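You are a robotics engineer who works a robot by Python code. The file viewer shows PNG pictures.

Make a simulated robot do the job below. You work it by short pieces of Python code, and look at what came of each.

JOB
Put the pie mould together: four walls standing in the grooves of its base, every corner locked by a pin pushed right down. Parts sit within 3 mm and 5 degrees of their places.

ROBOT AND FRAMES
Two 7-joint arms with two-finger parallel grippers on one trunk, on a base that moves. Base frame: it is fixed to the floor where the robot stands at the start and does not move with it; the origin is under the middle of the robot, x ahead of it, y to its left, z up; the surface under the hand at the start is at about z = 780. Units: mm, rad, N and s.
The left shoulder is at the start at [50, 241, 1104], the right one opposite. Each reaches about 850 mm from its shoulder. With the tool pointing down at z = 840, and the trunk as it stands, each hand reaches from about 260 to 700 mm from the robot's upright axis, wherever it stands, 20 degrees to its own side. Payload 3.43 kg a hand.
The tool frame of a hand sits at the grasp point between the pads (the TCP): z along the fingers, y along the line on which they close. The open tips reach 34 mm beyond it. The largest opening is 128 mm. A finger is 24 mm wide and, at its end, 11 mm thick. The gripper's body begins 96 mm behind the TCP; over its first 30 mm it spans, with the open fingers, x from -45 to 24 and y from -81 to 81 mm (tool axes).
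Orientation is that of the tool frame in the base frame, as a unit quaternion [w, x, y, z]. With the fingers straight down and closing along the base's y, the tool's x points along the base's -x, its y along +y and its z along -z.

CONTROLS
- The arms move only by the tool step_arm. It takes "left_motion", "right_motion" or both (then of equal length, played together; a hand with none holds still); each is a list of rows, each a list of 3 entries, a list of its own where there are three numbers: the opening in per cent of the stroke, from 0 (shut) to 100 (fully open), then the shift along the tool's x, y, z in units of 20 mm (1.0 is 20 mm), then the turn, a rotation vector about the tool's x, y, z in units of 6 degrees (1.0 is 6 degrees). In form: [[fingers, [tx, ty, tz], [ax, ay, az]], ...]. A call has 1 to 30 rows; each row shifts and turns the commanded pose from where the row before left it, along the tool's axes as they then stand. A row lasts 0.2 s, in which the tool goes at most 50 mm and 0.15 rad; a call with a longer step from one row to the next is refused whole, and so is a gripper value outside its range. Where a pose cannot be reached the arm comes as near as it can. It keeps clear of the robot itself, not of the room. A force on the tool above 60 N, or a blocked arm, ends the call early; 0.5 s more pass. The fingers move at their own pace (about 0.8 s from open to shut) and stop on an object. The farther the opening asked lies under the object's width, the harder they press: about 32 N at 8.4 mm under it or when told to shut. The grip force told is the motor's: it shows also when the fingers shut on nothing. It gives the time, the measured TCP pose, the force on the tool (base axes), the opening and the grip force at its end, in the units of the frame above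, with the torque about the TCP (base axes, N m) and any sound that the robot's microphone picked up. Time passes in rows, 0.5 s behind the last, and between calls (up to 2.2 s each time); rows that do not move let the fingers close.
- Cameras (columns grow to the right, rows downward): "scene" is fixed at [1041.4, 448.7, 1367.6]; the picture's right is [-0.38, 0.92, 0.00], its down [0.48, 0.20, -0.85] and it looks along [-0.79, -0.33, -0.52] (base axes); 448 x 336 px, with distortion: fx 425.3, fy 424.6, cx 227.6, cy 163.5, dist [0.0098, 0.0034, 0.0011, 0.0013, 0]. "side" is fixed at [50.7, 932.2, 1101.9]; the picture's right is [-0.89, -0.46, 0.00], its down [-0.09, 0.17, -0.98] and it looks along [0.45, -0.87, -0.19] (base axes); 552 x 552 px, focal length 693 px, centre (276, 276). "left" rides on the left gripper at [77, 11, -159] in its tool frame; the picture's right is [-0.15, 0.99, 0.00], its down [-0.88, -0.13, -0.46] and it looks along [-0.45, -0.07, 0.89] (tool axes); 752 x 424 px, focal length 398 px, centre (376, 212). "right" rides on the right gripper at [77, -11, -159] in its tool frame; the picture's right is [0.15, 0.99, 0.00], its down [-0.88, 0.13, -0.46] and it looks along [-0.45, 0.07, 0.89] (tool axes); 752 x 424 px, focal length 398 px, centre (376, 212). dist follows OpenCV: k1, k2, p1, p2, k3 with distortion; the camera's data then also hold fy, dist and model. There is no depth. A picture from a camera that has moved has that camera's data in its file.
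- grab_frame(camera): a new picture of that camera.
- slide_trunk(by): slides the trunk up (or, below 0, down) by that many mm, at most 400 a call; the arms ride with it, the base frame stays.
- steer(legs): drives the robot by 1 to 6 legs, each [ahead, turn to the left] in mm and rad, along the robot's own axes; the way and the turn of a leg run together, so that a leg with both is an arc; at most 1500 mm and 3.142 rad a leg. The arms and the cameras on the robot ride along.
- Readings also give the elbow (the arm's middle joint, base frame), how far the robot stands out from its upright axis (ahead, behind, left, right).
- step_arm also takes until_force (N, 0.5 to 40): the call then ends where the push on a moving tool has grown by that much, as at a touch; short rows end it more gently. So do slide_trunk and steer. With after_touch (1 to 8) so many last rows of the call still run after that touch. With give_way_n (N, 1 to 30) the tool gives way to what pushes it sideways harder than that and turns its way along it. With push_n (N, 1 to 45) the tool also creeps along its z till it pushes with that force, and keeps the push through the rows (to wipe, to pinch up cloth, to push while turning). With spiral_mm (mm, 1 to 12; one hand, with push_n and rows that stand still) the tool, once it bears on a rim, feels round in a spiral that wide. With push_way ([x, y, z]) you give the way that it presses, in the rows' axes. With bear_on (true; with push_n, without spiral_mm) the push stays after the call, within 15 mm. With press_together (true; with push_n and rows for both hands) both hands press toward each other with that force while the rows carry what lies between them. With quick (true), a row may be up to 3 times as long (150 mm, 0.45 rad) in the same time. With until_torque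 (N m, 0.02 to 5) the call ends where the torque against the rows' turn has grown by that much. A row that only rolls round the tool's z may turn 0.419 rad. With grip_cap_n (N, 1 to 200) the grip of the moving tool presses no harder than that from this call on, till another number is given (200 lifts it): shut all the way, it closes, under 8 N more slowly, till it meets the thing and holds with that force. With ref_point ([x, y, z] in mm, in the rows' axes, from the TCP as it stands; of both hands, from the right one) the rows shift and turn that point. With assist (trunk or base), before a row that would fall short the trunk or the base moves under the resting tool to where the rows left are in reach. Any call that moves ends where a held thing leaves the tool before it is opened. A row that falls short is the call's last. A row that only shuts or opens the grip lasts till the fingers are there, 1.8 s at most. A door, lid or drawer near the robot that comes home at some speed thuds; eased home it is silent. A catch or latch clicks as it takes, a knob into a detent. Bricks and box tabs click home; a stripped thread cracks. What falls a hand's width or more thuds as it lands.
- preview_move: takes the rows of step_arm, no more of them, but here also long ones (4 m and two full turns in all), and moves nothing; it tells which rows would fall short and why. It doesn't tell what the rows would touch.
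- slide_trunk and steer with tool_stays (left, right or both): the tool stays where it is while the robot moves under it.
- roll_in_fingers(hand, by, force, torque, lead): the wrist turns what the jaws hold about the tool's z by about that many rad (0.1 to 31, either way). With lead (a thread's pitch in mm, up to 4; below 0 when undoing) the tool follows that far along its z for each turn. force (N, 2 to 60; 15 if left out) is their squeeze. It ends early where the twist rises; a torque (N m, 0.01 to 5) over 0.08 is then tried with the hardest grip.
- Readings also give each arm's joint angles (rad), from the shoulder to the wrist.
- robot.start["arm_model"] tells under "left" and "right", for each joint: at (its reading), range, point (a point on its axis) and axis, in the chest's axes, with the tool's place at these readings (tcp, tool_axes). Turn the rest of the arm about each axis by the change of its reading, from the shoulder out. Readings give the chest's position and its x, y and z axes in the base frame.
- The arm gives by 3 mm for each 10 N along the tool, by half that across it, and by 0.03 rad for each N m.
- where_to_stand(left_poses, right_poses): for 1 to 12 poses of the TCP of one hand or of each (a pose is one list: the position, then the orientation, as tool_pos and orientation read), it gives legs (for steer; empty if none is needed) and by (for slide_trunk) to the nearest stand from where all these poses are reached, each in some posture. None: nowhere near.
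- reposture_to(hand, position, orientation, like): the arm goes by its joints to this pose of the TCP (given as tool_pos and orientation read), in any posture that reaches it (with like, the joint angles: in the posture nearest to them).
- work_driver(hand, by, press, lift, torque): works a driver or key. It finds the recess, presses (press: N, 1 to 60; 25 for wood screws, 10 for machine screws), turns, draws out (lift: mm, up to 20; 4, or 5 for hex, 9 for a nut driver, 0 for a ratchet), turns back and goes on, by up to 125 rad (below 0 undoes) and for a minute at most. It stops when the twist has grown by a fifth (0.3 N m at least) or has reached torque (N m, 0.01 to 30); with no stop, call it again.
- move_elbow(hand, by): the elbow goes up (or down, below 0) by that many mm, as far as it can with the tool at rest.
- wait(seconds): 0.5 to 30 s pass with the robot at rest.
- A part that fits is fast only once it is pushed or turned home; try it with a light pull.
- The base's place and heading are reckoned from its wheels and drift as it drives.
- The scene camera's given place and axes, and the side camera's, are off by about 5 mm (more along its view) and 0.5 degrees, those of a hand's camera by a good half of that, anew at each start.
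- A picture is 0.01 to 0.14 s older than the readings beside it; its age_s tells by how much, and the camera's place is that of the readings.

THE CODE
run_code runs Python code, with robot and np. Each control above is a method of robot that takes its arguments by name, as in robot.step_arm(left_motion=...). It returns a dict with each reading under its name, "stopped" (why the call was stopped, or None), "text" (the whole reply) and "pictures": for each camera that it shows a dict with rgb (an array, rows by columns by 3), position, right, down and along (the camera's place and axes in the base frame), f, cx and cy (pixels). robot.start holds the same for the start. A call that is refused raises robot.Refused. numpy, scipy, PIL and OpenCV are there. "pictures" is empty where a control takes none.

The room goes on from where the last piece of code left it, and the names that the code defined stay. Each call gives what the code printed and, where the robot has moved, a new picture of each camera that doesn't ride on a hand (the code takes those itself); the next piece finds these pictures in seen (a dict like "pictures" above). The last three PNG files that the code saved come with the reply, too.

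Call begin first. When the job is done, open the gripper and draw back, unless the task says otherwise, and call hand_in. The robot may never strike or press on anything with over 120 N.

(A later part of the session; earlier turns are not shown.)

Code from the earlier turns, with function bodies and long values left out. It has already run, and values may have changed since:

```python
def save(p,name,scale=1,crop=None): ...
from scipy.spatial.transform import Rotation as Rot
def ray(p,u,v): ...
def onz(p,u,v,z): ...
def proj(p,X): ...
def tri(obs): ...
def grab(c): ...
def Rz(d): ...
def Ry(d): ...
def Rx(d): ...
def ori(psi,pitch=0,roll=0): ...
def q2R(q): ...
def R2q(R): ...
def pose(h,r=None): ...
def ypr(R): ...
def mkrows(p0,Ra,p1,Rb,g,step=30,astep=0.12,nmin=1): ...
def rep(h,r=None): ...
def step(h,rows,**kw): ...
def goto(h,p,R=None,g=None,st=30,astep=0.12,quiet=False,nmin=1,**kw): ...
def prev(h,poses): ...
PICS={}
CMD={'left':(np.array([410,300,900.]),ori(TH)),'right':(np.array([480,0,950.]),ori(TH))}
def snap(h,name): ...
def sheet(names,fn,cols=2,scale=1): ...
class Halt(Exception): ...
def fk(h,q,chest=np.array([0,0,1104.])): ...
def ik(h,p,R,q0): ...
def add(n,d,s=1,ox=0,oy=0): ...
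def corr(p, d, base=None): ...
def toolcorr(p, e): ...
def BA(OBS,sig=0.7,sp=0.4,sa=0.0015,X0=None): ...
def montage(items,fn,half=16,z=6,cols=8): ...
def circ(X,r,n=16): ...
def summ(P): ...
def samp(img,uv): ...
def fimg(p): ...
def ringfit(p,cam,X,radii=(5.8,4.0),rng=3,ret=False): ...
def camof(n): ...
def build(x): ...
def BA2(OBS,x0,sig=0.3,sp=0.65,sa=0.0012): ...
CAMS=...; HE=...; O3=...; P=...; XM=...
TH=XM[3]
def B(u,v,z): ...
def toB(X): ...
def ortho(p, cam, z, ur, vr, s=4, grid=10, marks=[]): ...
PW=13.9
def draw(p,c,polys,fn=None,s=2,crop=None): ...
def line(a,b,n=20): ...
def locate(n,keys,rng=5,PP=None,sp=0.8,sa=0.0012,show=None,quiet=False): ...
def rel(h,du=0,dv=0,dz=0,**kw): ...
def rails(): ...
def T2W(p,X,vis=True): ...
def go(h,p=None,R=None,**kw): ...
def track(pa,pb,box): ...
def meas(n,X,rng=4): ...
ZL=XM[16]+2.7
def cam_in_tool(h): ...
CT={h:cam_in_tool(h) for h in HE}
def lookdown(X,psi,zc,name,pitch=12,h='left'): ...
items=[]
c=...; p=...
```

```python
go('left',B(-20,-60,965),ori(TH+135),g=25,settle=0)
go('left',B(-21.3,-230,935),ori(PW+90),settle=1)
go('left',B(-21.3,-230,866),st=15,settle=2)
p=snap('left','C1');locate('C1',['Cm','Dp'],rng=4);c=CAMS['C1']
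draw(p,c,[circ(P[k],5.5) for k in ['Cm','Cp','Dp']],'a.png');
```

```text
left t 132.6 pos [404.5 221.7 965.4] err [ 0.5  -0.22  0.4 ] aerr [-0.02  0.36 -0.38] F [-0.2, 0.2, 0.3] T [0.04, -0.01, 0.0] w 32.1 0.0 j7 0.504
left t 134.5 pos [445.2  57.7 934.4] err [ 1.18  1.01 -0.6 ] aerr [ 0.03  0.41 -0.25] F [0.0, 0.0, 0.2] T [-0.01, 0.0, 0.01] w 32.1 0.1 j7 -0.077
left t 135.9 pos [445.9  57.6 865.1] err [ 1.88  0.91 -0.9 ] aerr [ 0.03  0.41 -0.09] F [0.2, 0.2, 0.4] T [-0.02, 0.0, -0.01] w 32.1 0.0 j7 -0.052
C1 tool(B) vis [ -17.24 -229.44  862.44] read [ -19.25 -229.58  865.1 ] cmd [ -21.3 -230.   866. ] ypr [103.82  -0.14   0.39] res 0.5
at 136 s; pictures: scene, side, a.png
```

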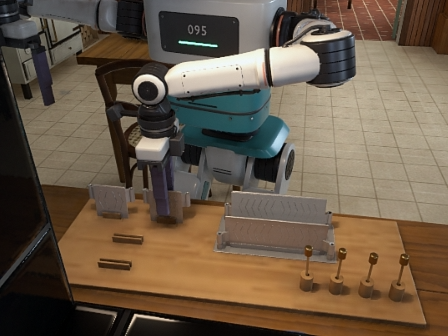

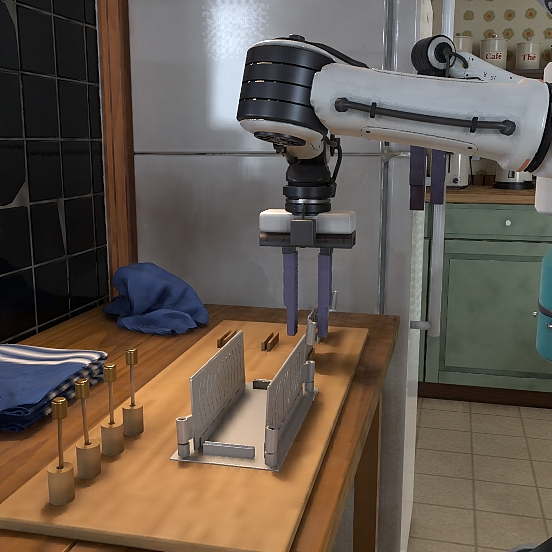

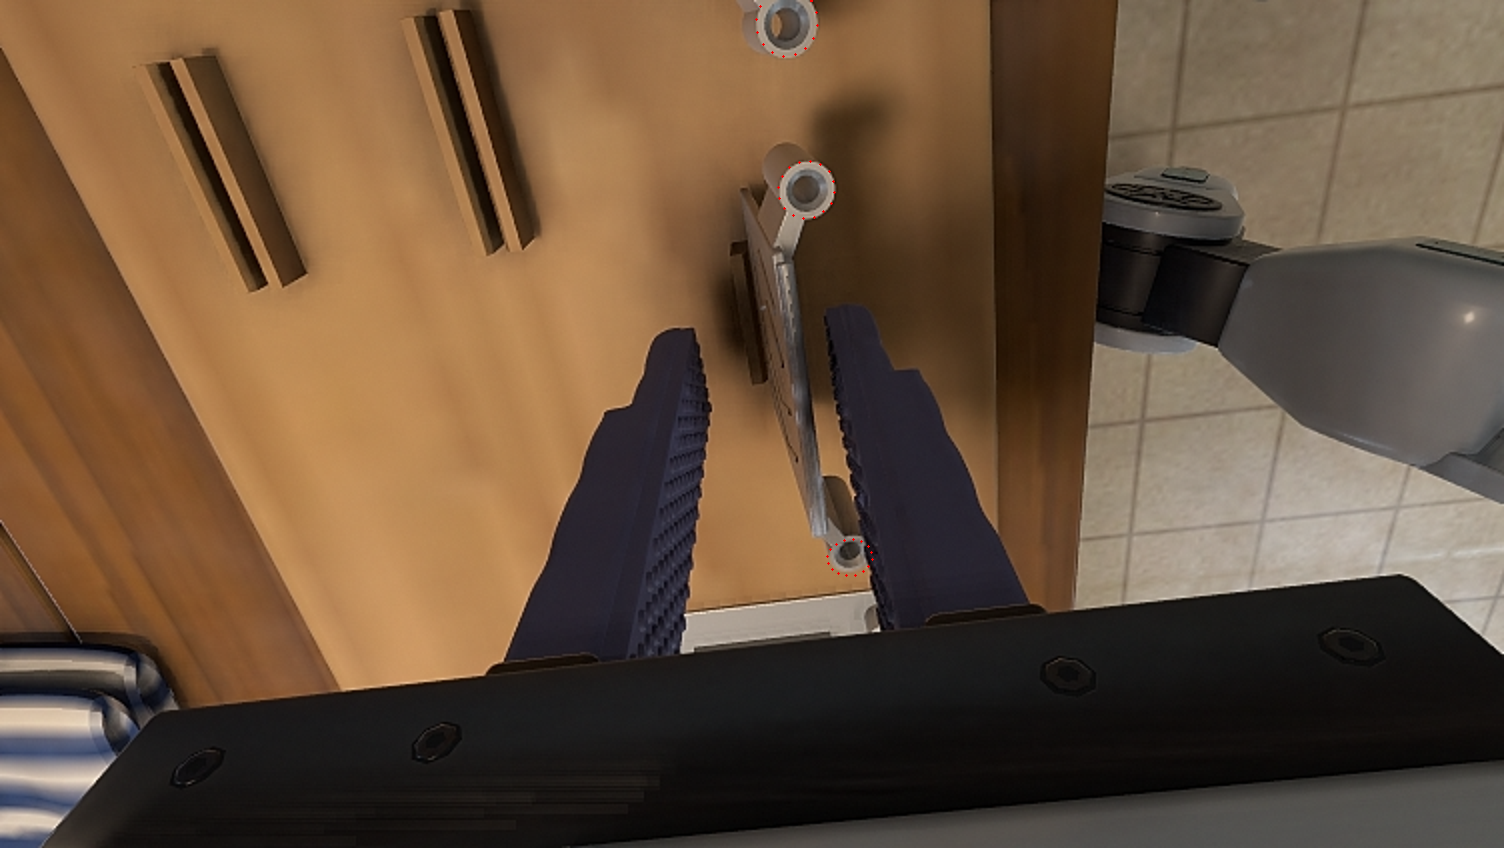

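```python
locate('C1',['Cm','Cp'],rng=4)
rel('left',du=-2.2)
p=snap('left','C2');locate('C2',['Cm','Cp'],rng=4)
go('left',g=0,settle=0);go('left',settle=2)
p=snap('left','C3')
rel('left',dz=20,st=5)
rel('left',dz=100,st=20,settle=2)
p=snap('left','C4');c=camof('C4')
# knuckle in tool frame
def inhand(n,guess,rng=6):
    p=PICS[n];c=corr(p,HE[p['hand']]);X=T2W(p,guess,False);uv,s=ringfit(p,c,X,(5.5,3.7),rng)
    o,d=ray(c,*uv);o=p['tR'].T@(o-p['tp']);d=p['tR'].T@d;return o+d*(guess[2]-o[2])/d[2],uv
print(inhand('C3',[45,8,-1.]),inhand('C4',[45,8,-1.]))
draw(p,c,[circ(T2W(p,[45,8,-1],False),5.5)],'a.png');
```

```text
C1 tool(B) vis [ -17.03 -230.34  864.89] read [ -19.25 -229.58  865.1 ] cmd [ -21.3 -230.   866. ] ypr [103.77  -0.13   0.39] res 0.3
left t 136.4 pos [444.2  59.4 864.8] err [ 2.32  3.24 -1.2 ] aerr [ 0.03  0.41 -0.09] F [0.6, -0.2, -0.6] T [0.0, 0.0, 0.0] w 32.1 0.1 j7 -0.045
C2 tool(B) vis [ -18.69 -227.4   866.02] read [ -20.46 -227.42  864.8 ] cmd [ -23.5 -230.   866. ] ypr [103.83  -0.14   0.39] res 0.17
left t 137.4 pos [444.4  58.  864.9] err [ 2.52  1.84 -1.1 ] aerr [ 0.09 -0.07  0.07] F [1.9, 1.4, 0.1] T [0.05, -0.16, 0.0] w 1.3 31.9 j7 -0.04
left t 138.1 pos [444.4  57.9 864.9] err [ 2.52  1.74 -1.1 ] aerr [ 0.09 -0.07  0.07] F [2.0, 1.2, -0.3] T [0.06, -0.13, 0.01] w 1.3 32.6 j7 -0.038
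left t 139.3 pos [441.   57.1 885. ] err [-0.88  0.94 -1.  ] aerr [-0.02  0.16 -0.09] F [0.2, 0.0, -0.5] T [-0.01, -0.02, -0.01] w 1.3 31.9 j7 -0.038
left t 140.8 pos [440.5  55.6 986.5] err [-1.38 -0.56  0.5 ] aerr [ 0.14  0.18 -0.09] F [0.9, 0.5, 0.0] T [-0.01, 0.0, -0.03] w 1.3 31.9 j7 -0.079
(array([45.53,  8.64, -1.  ]), array([387.05,  99.31])) (array([46.84,  8.3 , -1.  ]), array([386.4 , 100.63]))
at 141 s; pictures: scene, side, a.png
```

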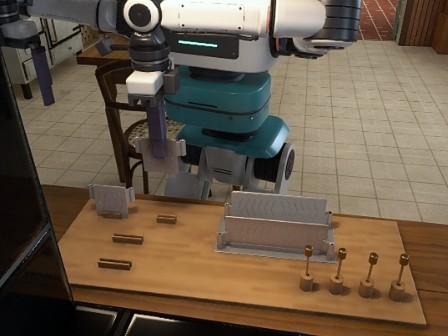

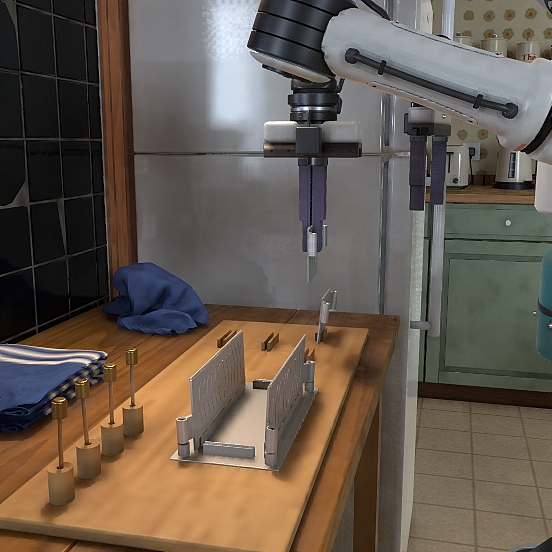

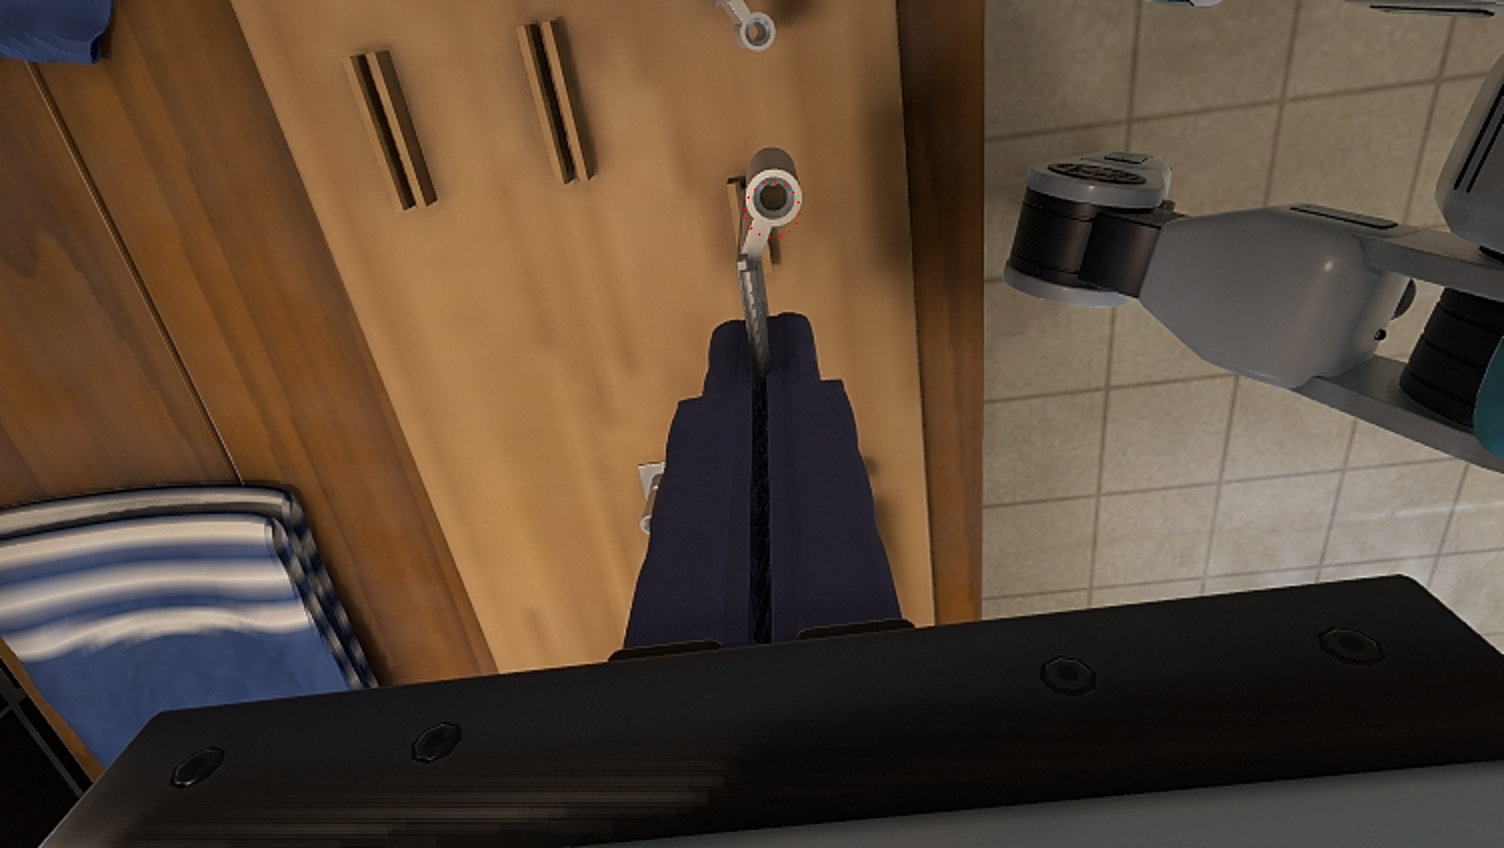

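```python
r=robot.grab_frame(camera='left');print(r['text'][:600])
for n in list(PICS)[-22:]:
    p=PICS[n]
    if p['hand']!='left':continue
    M=np.array([p['right'],p['down'],p['along']]).T
    print(n,p['tR'].T@(p['position']-p['tp']),Rot.from_matrix(p['tR'].T@M).as_euler('ZYX',degrees=True),p['age_s'])
```

```text
taken
A3 [  76.43    9.98 -160.31] [ 98.53   0.   -27.21] 0.02
A4 [  76.71   10.92 -159.9 ] [ 98.4    0.09 -27.25] 0.017
A5 [  78.69   11.28 -158.51] [ 98.41   0.07 -27.19] 0.034
A6 [  75.78   10.02 -160.23] [ 98.39   0.09 -27.1 ] 0.037
T [  77.74    9.54 -159.91] [ 98.4   -0.14 -27.14] 0.029
A7 [  75.81   11.23 -159.55] [ 98.39  -0.03 -27.12] 0.042
A8 [  75.19   12.64 -159.15] [ 98.32  -0.02 -27.09] 0.023
B0 [  76.93   12.67 -158.7 ] [ 98.53   0.05 -27.26] 0.038
B1 [  76.53   10.9  -159.3 ] [ 98.52   0.01 -27.18] 0.021
B2 [  77.61   10.53 -158.93] [ 98.53  -0.1  -27.12] 0.017
B3 [  76.68   12.45 -159.81] [ 98.41   0.15 -27.21] 0.045
B4 [  76.63   10.17 -159.51] [ 98.4    0.03 -27.09] 0.038
B5 [  77.46   11.99 -160.34] [ 98.6    0.06 -27.11] 0.049
B6 [  77.48   11.08 -161.29] [ 98.47   0.15 -27.1 ] 0.047
Kfp [  77.1    11.22 -158.16] [ 98.32  -0.11 -27.01] 0.042
Kfn [  77.53    9.81 -159.44] [ 98.38   0.03 -27.14] 0.019
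Knn [  76.67   11.97 -159.85] [ 98.39   0.05 -27.12] 0.033
Knp [  78.69   12.09 -158.57] [ 98.41   0.03 -27.24] 0.027
C1 [  74.72   12.35 -160.89] [ 98.36  -0.16 -27.13] 0.046
C2 [  76.16   13.62 -160.28] [ 98.42  -0.12 -27.08] 0.044
C3 [  75.83   11.86 -159.41] [ 98.48  -0.02 -27.19] 0.04
C4 [  77.51   11.85 -161.32] [ 98.41  -0.05 -27.03] 0.032
at 141 s; pictures: none, as the robot has not moved
```

```python
NOM={}
for h in('left','right'):
    ps=[p for p in PICS.values() if p['hand']==h]
    cn=np.mean([p['tR'].T@(p['position']-p['tp']) for p in ps],0)
    Mn=Rot.from_matrix([p['tR'].T@np.array([p['right'],p['down'],p['along']]).T for p in ps]).mean().as_matrix()
    print(h,len(ps),cn,Rot.from_matrix(Mn).as_euler('ZYX',degrees=True));NOM[h]=(cn,Mn)
cn,Mn=NOM['left'];S=np.diag([1,-1,1.]);NOM['right']=(S@cn,S@Mn@np.diag([-1,1,1.]));print(NOM['right'][0],Rot.from_matrix(NOM['right'][1]).as_euler('ZYX',degrees=True))
def fuse(p):
    if p.get('fused') or p['hand'] not in NOM:return p
    cn,Mn=NOM[p['hand']];M=np.array([p['right'],p['down'],p['along']]).T
    R=Rot.from_matrix([p['tR'],M@Mn.T]).mean().as_matrix()
    tp=(p['tp']+p['position']-R@cn)/2
    p['tp'],p['tR']=tp,R;p['position']=tp+R@cn;p['right'],p['down'],p['along']=(R@Mn).T;p['fused']=True;return p
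for p in PICS.values():fuse(p)
_snap=snap
def snap(h,n):
    CAMS.pop(n,None);return fuse(_snap(h,n))
Pold=dict(P)
HE,CAMS,P,res,XM2=BA2(O3,XM,sp=0.46,sa=0.001)
print(XM2-XM)
```

```text
left 48 [  76.85   11.37 -159.71] [ 98.43  -0.   -27.13]
right 5 [  75.94  -11.33 -159.21] [ 81.6    0.03 -27.17]
[  76.85  -11.37 -159.71] [ 81.57   0.   -27.13]
rms 0.32981959314533826 E [0.44 0.55 0.38 0.59 0.41 0.78]
[-1.58 -1.27 -2.3  -1.13 -9.17  0.59  0.28 -0.43  5.75 -0.24  3.9   5.16] [0.26 1.   1.91 0.95 0.79 0.9  0.44 1.05 1.92 1.47 1.18 1.14]
[408.86 285.07 808.74  14.01 517.54  13.3   13.87 585.35  29.99  13.8  432.83  54.12  13.83 461.44 -62.13  13.83 832.93 864.75] [0.16 0.14 2.14 0.06 0.22 0.17 0.06 0.21 0.21 0.07 0.19 0.15 0.09 0.29 0.18 0.13 2.14 2.14]
[ 0.03  0.08 -0.87 -0.04 -0.13 -0.01 -0.04 -0.11 -0.06 -0.05 -0.13  0.05 -0.02 -0.21  0.03 -0.06 -0.84 -0.87]
at 141 s; pictures: none, as the robot has not moved
```

```python
XM=XM2;BC=XM[:3].copy();TH=XM[3];RB=Rz(TH);ZL=XM[16]+2.7;ZS=XM[17]+2.7
TC={}
for h in NOM:
    cn,Mn=NOM[h];TC[h]=corr(dict(position=cn,right=Mn[:,0],down=Mn[:,1],along=Mn[:,2],f=397.9,cx=376.,cy=212.),HE[h]);CT[h]=TC[h]['position']
print(CT)
def inhand(n,guess,rng=6):
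    p=PICS[n];c=TC[p['hand']];g=np.array(guess,float)
    uv,s=ringfit(p,c,g,(5.5,3.7),rng);X=onz(c,*uv,g[2]);uv,s=ringfit(p,c,X,(5.5,3.7),1);return onz(c,*uv,g[2]),uv
print(PICS['C3']['tp'][2]-XM[17])
print(inhand('C3',[46.5,8,0.]),inhand('C4',[46.5,8,0.]))
kC=inhand('C4',[46.5,8,0.])[0]
P['Knn']=B(-46,-105,ZL);P['Knp']=B(-46,105,ZL);P['Kfn']=B(45.7,-105,ZL);P['Kfp']=B(45.7,105,ZL)
go('left',B(0,-50,986),ori(TH+60),st=25,astep=0.09,settle=0)
go('left',B(kC[0]-45,97,986),ori(TH),st=25,astep=0.09)
go('left',B(kC[0]-45,97,955),st=15,settle=2)
p=snap('left','C5');c=camof('C5');print(toB(p['tp']))
KK=['Knn','Knp','Kfn','Kfp']
draw(p,c,[circ(P[k],5.5) for k in KK]+rails(),'a.png');
```

```text
{'left': array([  79.24,   10.13, -161.17]), 'right': array([  74.67,  -10.77, -154.39])}
0.02801503470834632
(array([46.73,  8.27,  0.  ]), array([386.97,  99.24])) (array([47.02,  8.19,  0.  ]), array([386.67,  98.54]))
left t 142.9 pos [421.1 236.3 987.5] err [ 0.13 -0.25  1.5 ] aerr [-0.23  0.11 -0.11] F [0.4, 0.3, -0.8] T [0.0, 0.01, 0.04] w 1.3 32.4 j7 -0.859
left t 145.7 pos [389.9 378.3 985.7] err [ 2.56 -1.37 -0.3 ] aerr [ 0.    0.   -0.12] F [0.7, 0.1, 0.1] T [0.02, -0.04, -0.03] w 1.3 31.9 j7 -2.258
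left t 146.8 pos [388.9 378.8 955.3] err [ 1.56 -0.87  0.3 ] aerr [ 0.11  0.01 -0.  ] F [0.4, -0.3, -0.4] T [-0.01, -0.03, -0.01] w 1.3 32.7 j7 -2.258
[  3.14  96.45 955.26]
at 147 s; pictures: scene, side, a.png
```

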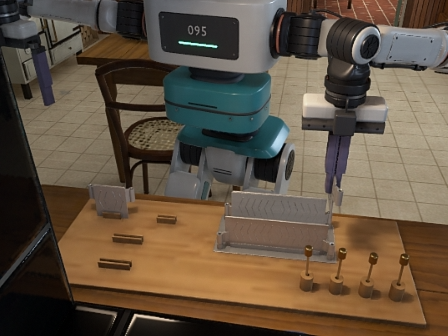

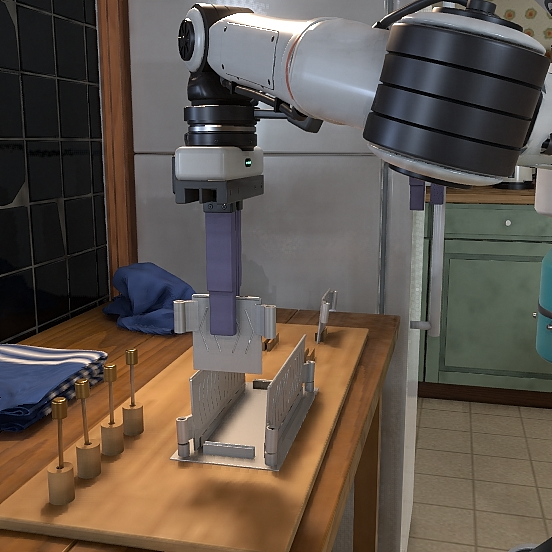

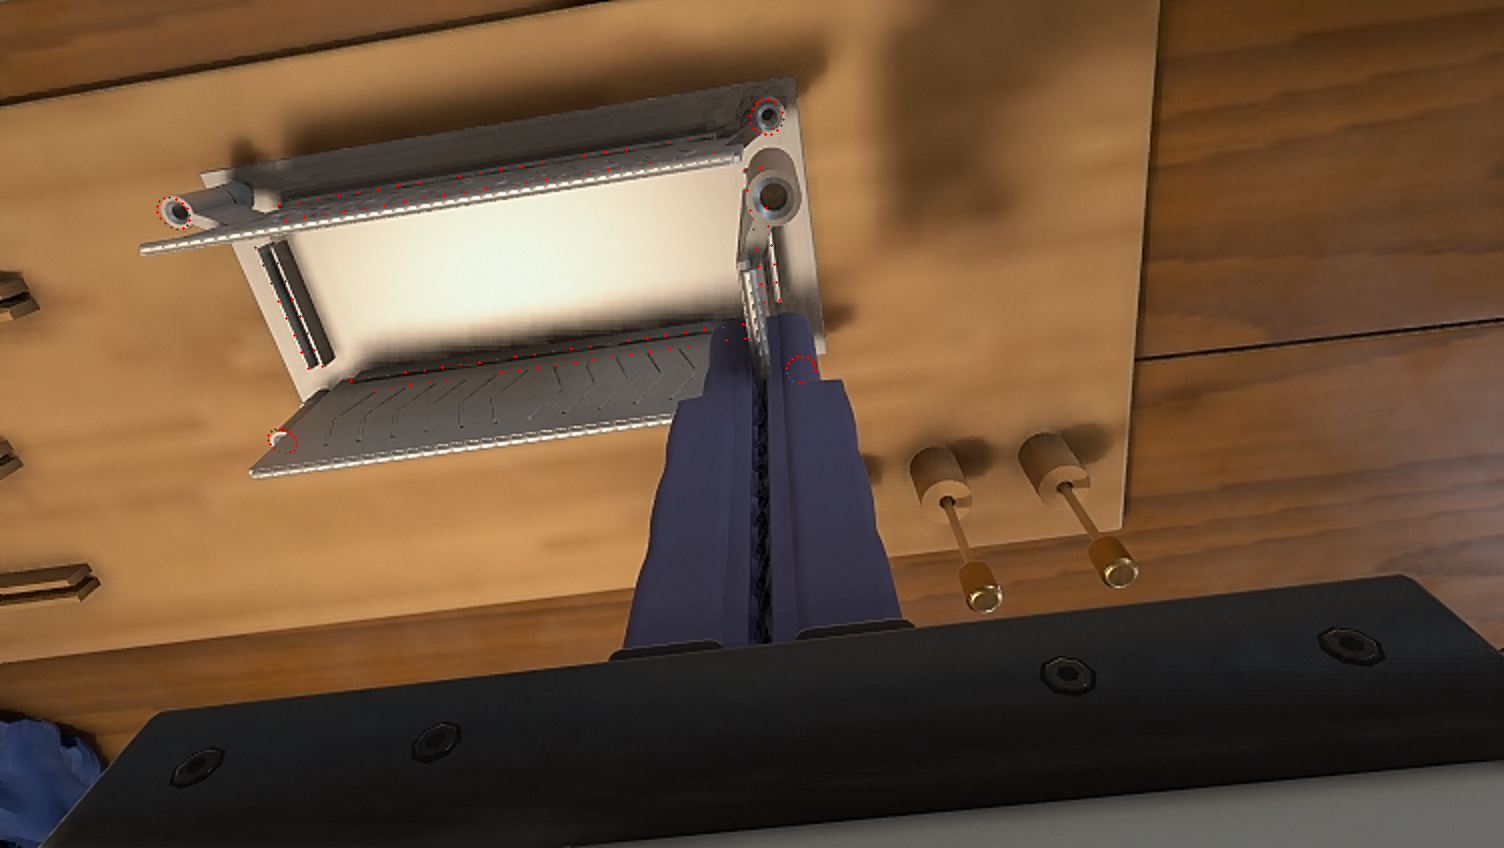

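```python
locate('C5',['Knn','Knp'],rng=3,sp=0.5)
rel('left',du=-0.7,dv=0.8)
r=go('left',B(*toB(CMD['left'][0])[:2],884),st=4,settle=1,until_force=4)
p=snap('left','C6');c=camof('C6');print(toB(p['tp']),ypr(p['tR']))
draw(p,c,[circ(P[k],5.5) for k in KK]+rails(),'a.png')
save(grab('side'),'b.png',6,(160,330,300,480))
save(grab('scene'),'c.png',10,(275,175,355,265))
```

```text
C5 tool(B) vis [  2.66  95.07 954.89] read [  3.14  96.45 955.26] cmd [  2.02  97.   955.  ] ypr [14.14  0.04  0.15] res 0.39
left t 147.3 pos [386.5 379.3 955. ] err [ 0.04 -0.98  0.  ] aerr [ 0.11  0.01 -0.  ] F [-0.4, -0.5, -0.6] T [0.01, 0.02, -0.04] w 1.3 31.7 j7 -2.258
left t 151.3 pos [387.2 381.6 884.3] err [0.74 1.32 0.3 ] aerr [0.21 0.14 0.12] F [0.1, -0.8, 0.0] T [0.04, 0.0, -0.02] w 1.3 31.6 j7 -2.269
[  2.74  98.84 884.88] [14.03  0.07  0.22]
at 151 s; pictures: scene, side, a.png, b.png, c.png
```

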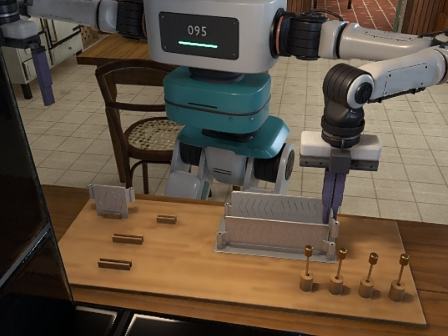

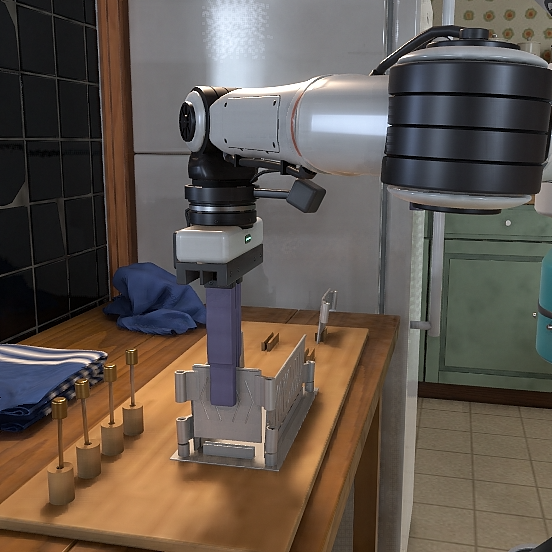

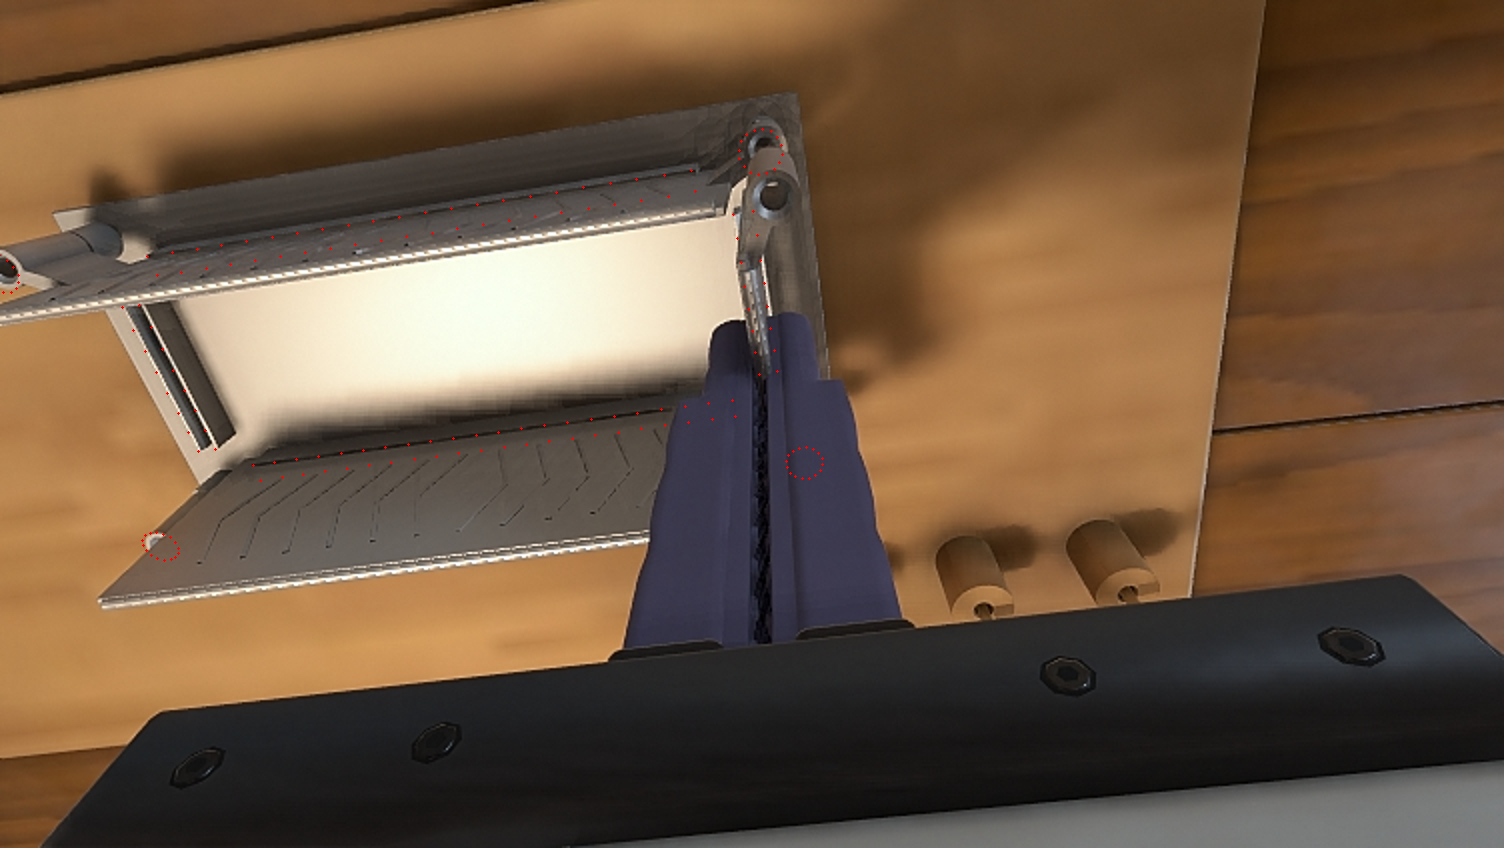

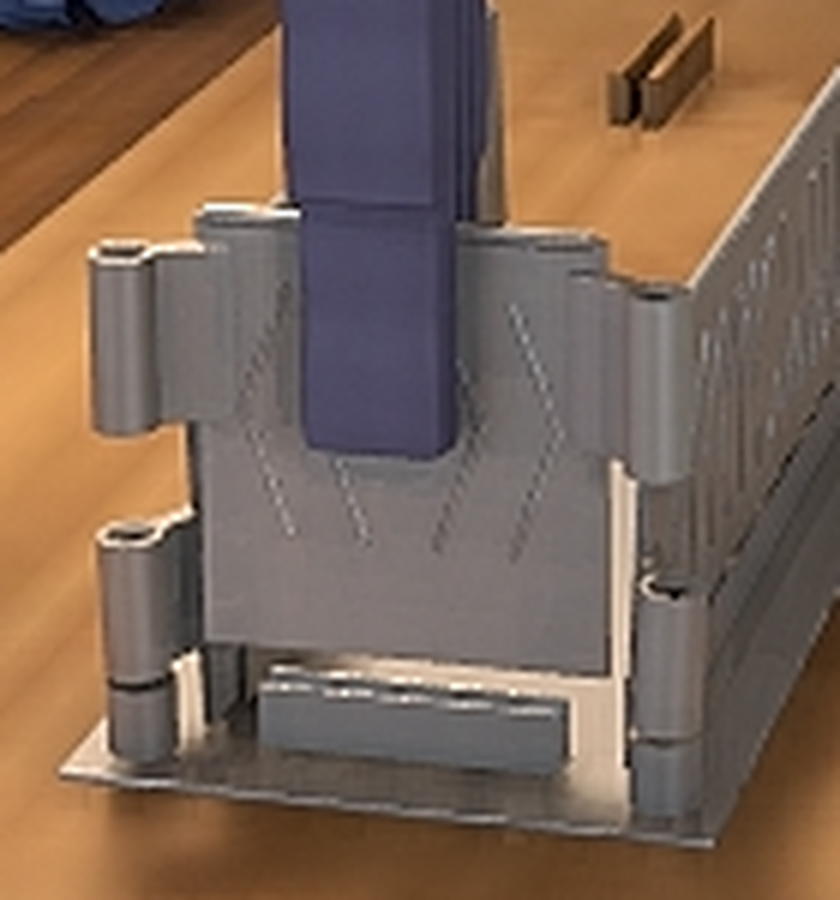

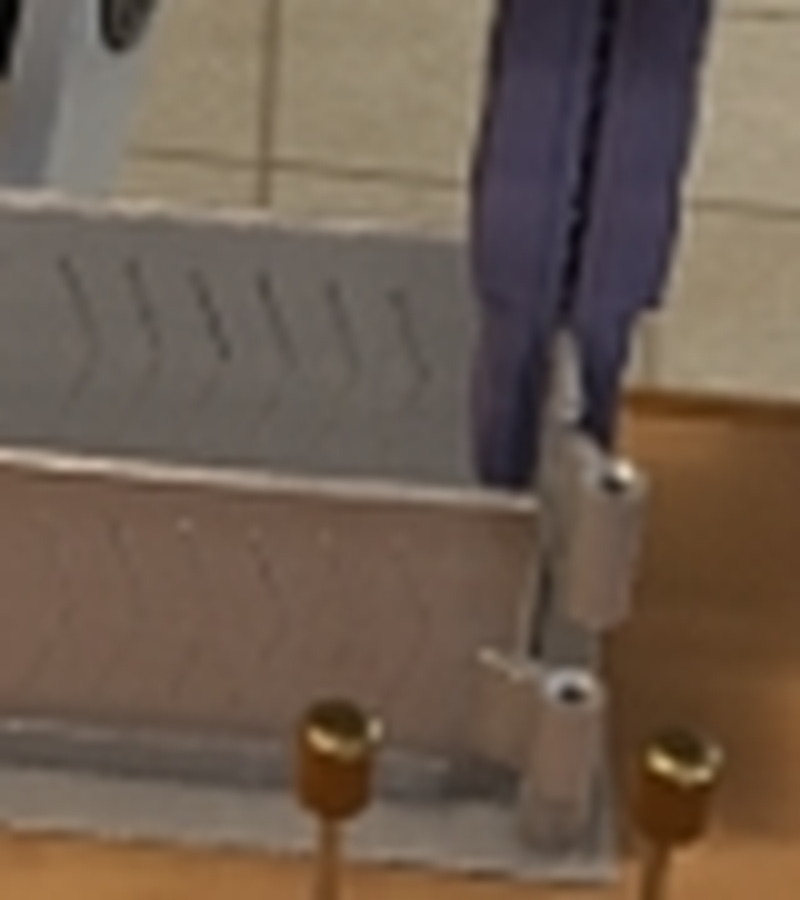

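```python
rel('left',du=-1.2,dv=-1.6,dz=-3,settle=2)
p=snap('left','C7');c=camof('C7');print(toB(p['tp']),ypr(p['tR']))
draw(p,c,[circ(P[k],5.5) for k in KK]+rails(),'a.png',8,(340,35,440,165))
save(grab('side'),'b.png',6,(160,330,300,480))
save(grab('scene'),'c.png',10,(275,175,355,265))
```

```text
left t 152.0 pos [386.9 378.8 881.7] err [1.21 0.37 0.7 ] aerr [ 0.34  0.04 -0.  ] F [-0.1, -0.6, -0.2] T [0.02, 0.0, -0.01] w 1.3 31.8 j7 -2.258
[  0.71  96.52 881.68] [14.03 -0.02  0.28]
at 152 s; pictures: scene, side, a.png, b.png, c.png
```

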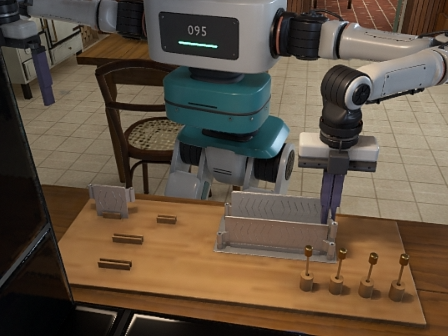

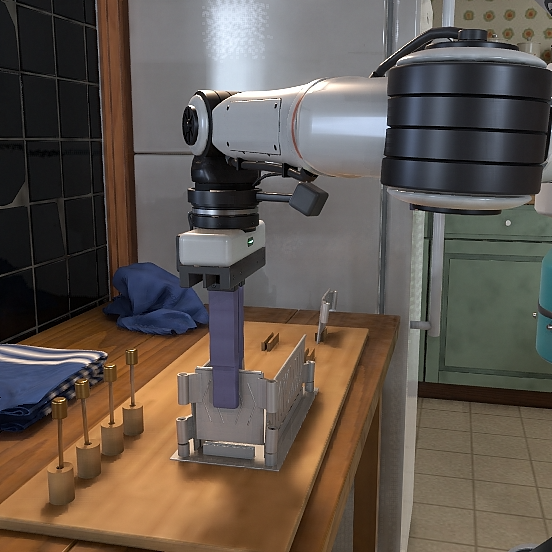

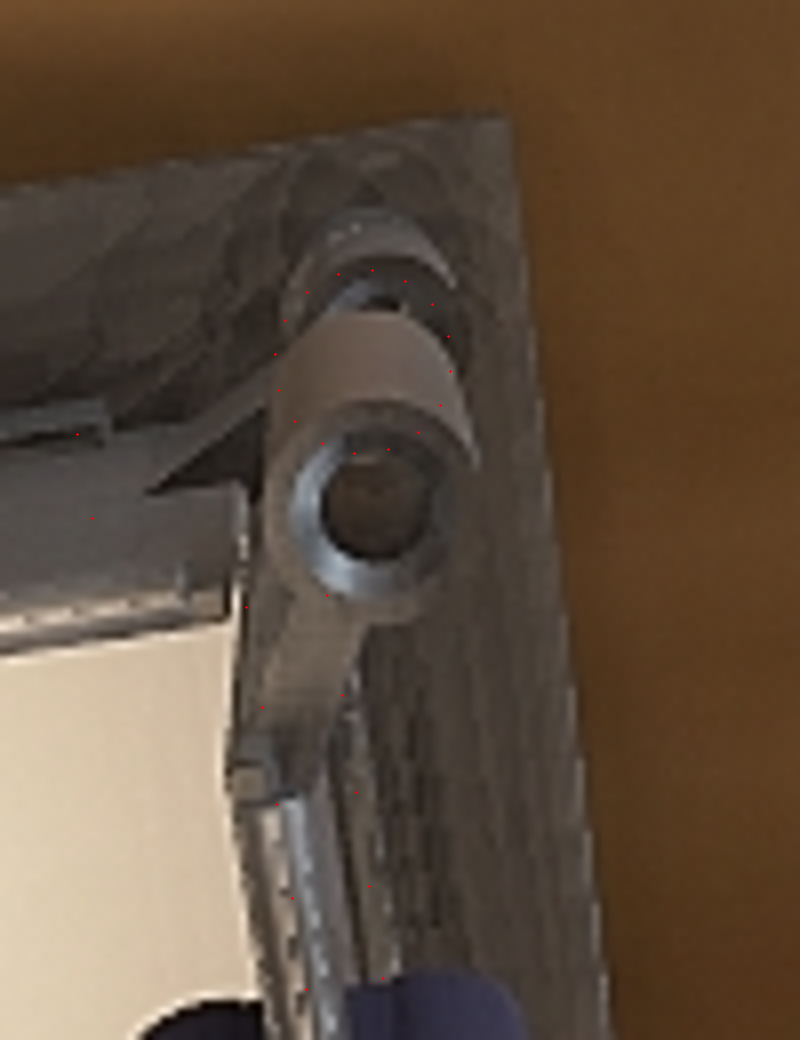

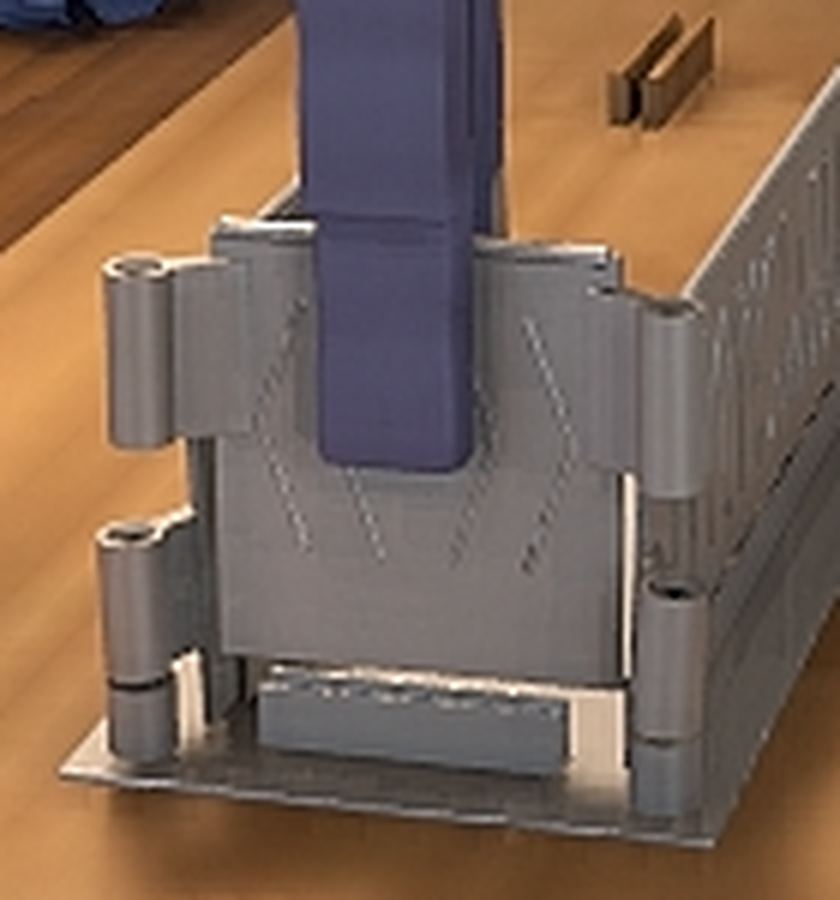

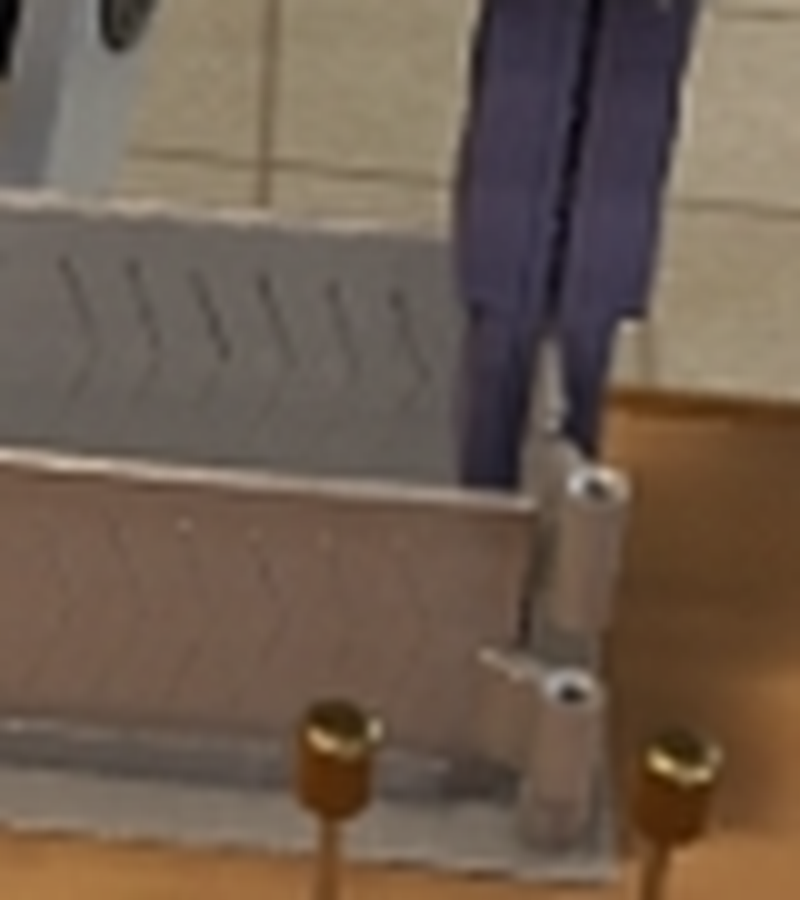

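```python
rel('left',du=0.3,dv=0.6,settle=1)
r=rel('left',dz=-19,st=1.5,settle=0,until_force=5)
p=snap('left','C8');c=camof('C8');print(toB(p['tp']),ypr(p['tR']))
draw(p,c,[circ(P[k],5.5) for k in KK]+rails(),'a.png',8,(340,35,440,165))
save(grab('side'),'b.png',6,(160,330,300,480))
save(grab('scene'),'c.png',10,(275,175,355,265))
```

```text
left t 152.5 pos [387.2 379.3 881.4] err [1.37 0.21 0.4 ] aerr [ 0.34  0.04 -0.  ] F [0.1, 0.1, 0.1] T [-0.02, -0.01, 0.03] w 1.3 31.9 j7 -2.262
STOPPED stopped in row 13 (left hand): the force on the tool changed by as much as was asked; the commanded pose now lies on the row's line, as far along as the tool got
left t 155.6 pos [387.3 379.4 866.9] err [1.47 0.31 4.9 ] aerr [ 0.34  0.04 -0.  ] F [-0.6, 0.6, 1.2] T [0.02, 0.0, 0.03] w 1.3 32.5 j7 -2.26
[  1.65  96.96 867.1 ] [14.02  0.03  0.26]
at 156 s; pictures: scene, side, a.png, b.png, c.png
```

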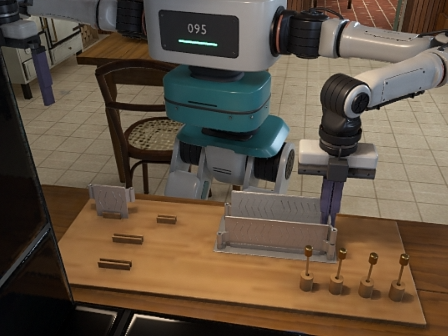

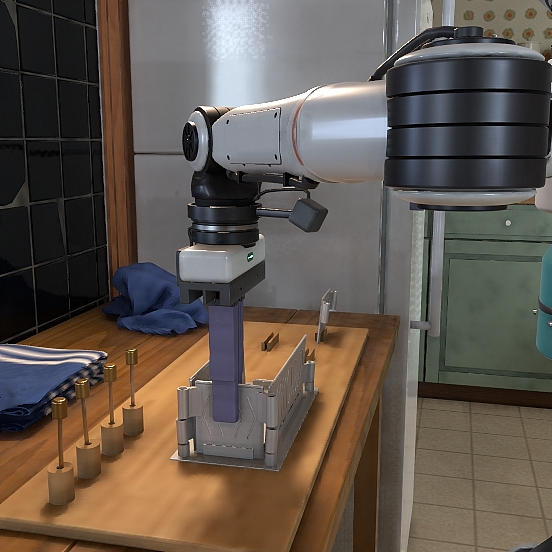

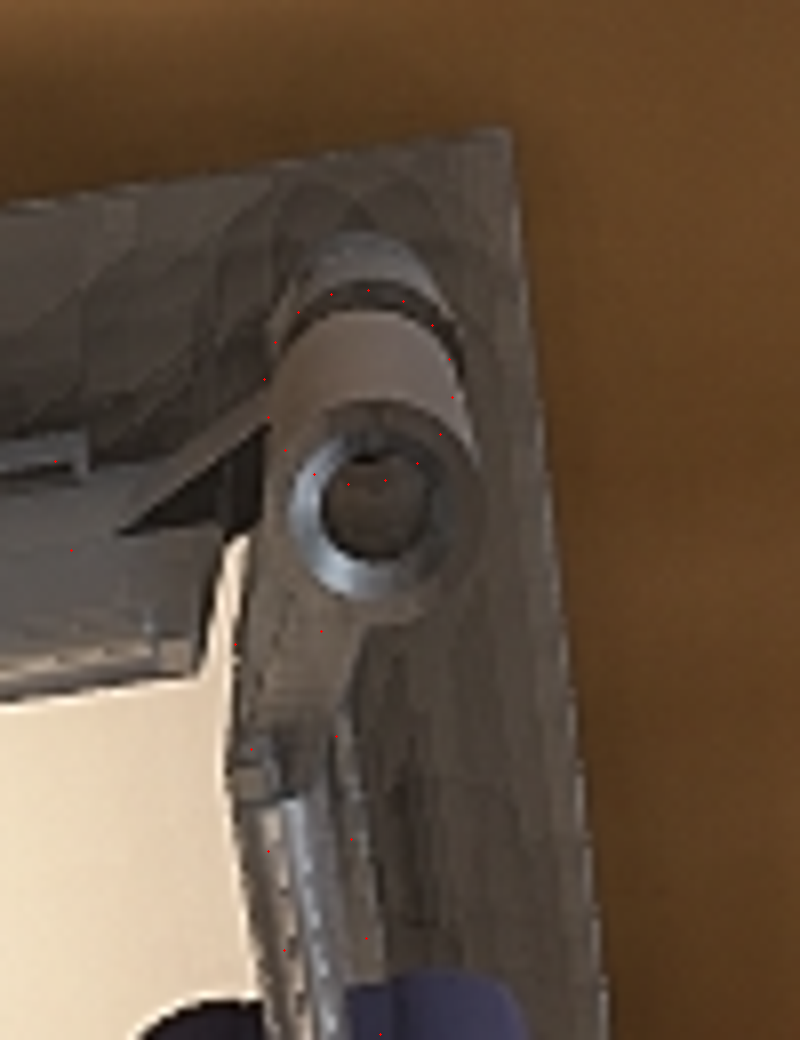

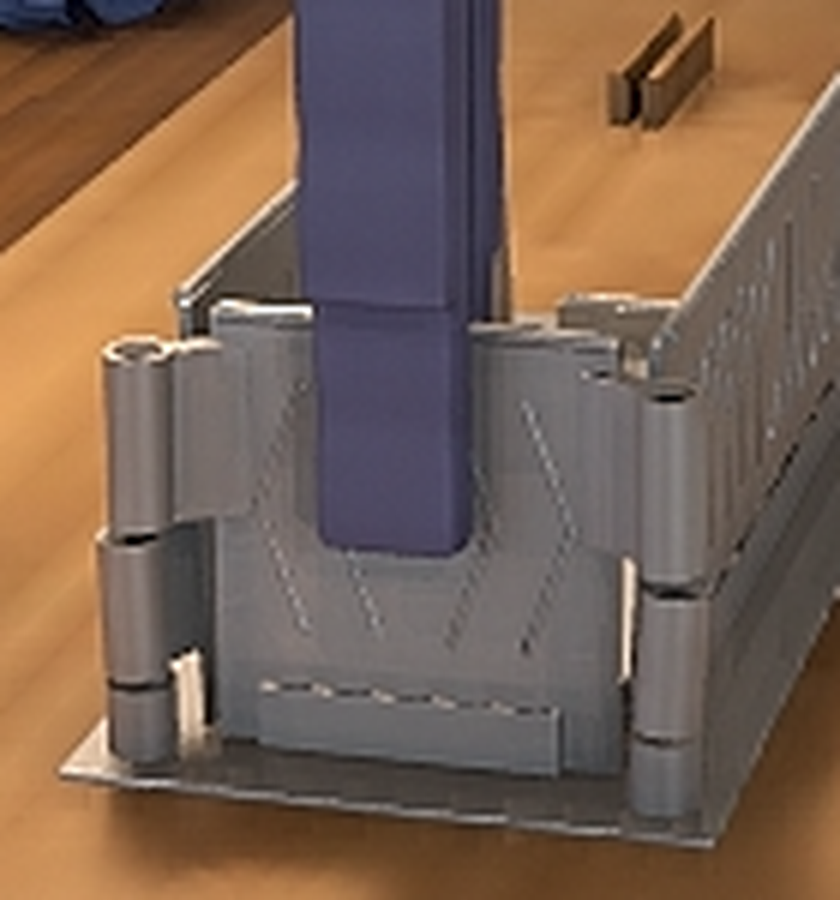

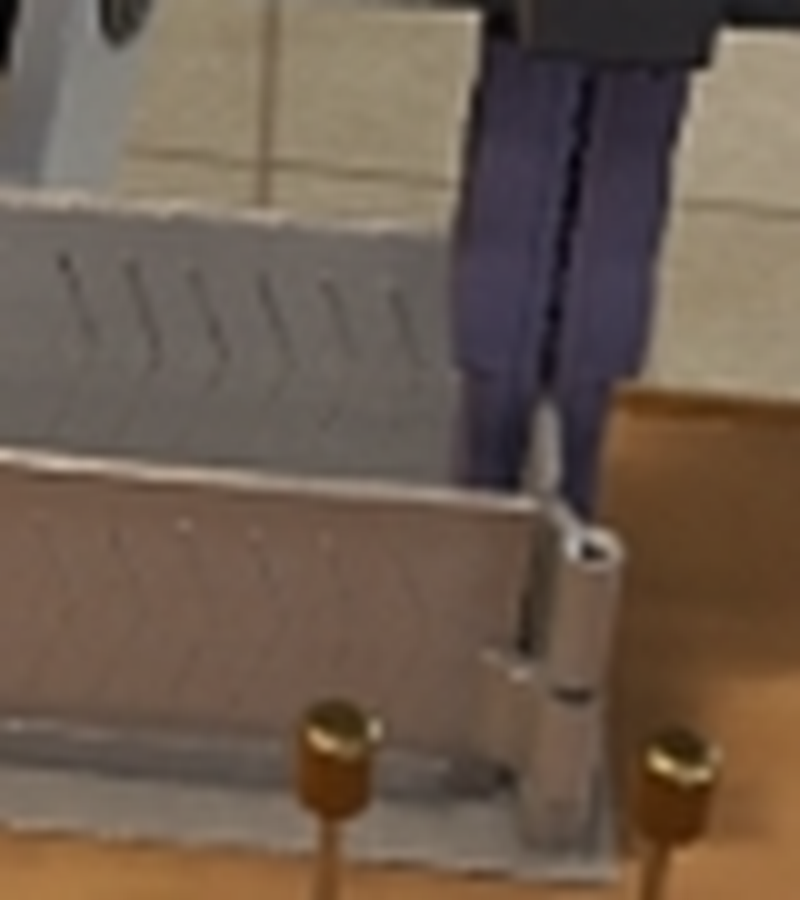

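```python
go('left',g=8,settle=1);go('left',g=20,settle=1)
rel('left',dz=80,st=15)
go('left',B(-10,-150,955),ori(TH+50),g=25,settle=0)
go('left',B(-21.5,-350,940),ori(PW+90),settle=1)
go('left',B(-21.5,-350,866),st=15,settle=2)
p=snap('left','D1');locate('D1',['Dm','Dp'],rng=5,sp=0.5);c=CAMS['D1']
draw(p,c,[circ(P[k],5.5) for k in ['Dm','Dp']],'a.png');
save(grab('scene'),'c.png',10,(205,185,345,265))
```

```text
left t 156.3 pos [387.1 378.  866.4] err [ 1.27 -1.09 -0.5 ] aerr [ 0.34  0.04 -0.  ] F [0.2, 0.5, 0.1] T [0.0, 0.02, -0.02] w 10.2 0.1 j7 -2.257
left t 157.3 pos [387.1 378.  866.4] err [ 1.27 -1.09 -0.5 ] aerr [ 0.34  0.04 -0.  ] F [0.5, -0.3, -0.3] T [-0.01, 0.02, 0.01] w 25.2 0.1 j7 -2.257
left t 158.9 pos [386.4 378.1 947.2] err [ 0.57 -0.99  0.3 ] aerr [ 0.34  0.04 -0.  ] F [-0.5, -0.9, 0.1] T [0.02, 0.01, -0.01] w 25.2 0.0 j7 -2.255
left t 161.2 pos [435.6 137.5 953.2] err [ 0.13  0.39 -1.8 ] aerr [0.07 0.32 0.25] F [-0.7, 0.6, -0.2] T [-0.04, 0.02, 0.03] w 32.3 0.1 j7 -0.833
left t 163.5 pos [472.6 -60.3 938.7] err [-0.14 -0.57 -1.3 ] aerr [-0.09  0.07  0.23] F [0.5, 0.7, 0.1] T [0.0, 0.0, -0.01] w 32.3 0.1 j7 -0.094
left t 164.9 pos [472.8 -58.7 865.8] err [ 0.06  1.03 -0.2 ] aerr [-0.02  0.16  0.07] F [0.0, -0.2, 0.5] T [0.02, -0.01, 0.01] w 32.3 0.1 j7 -0.08
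D1 tool(B) vis [ -19.61 -348.57  865.36] read [ -21.64 -349.5   865.59] cmd [ -21.5 -350.   866. ] ypr [104.07   0.01   0.11] res 0.19
at 165 s; pictures: scene, side, a.png, c.png
```

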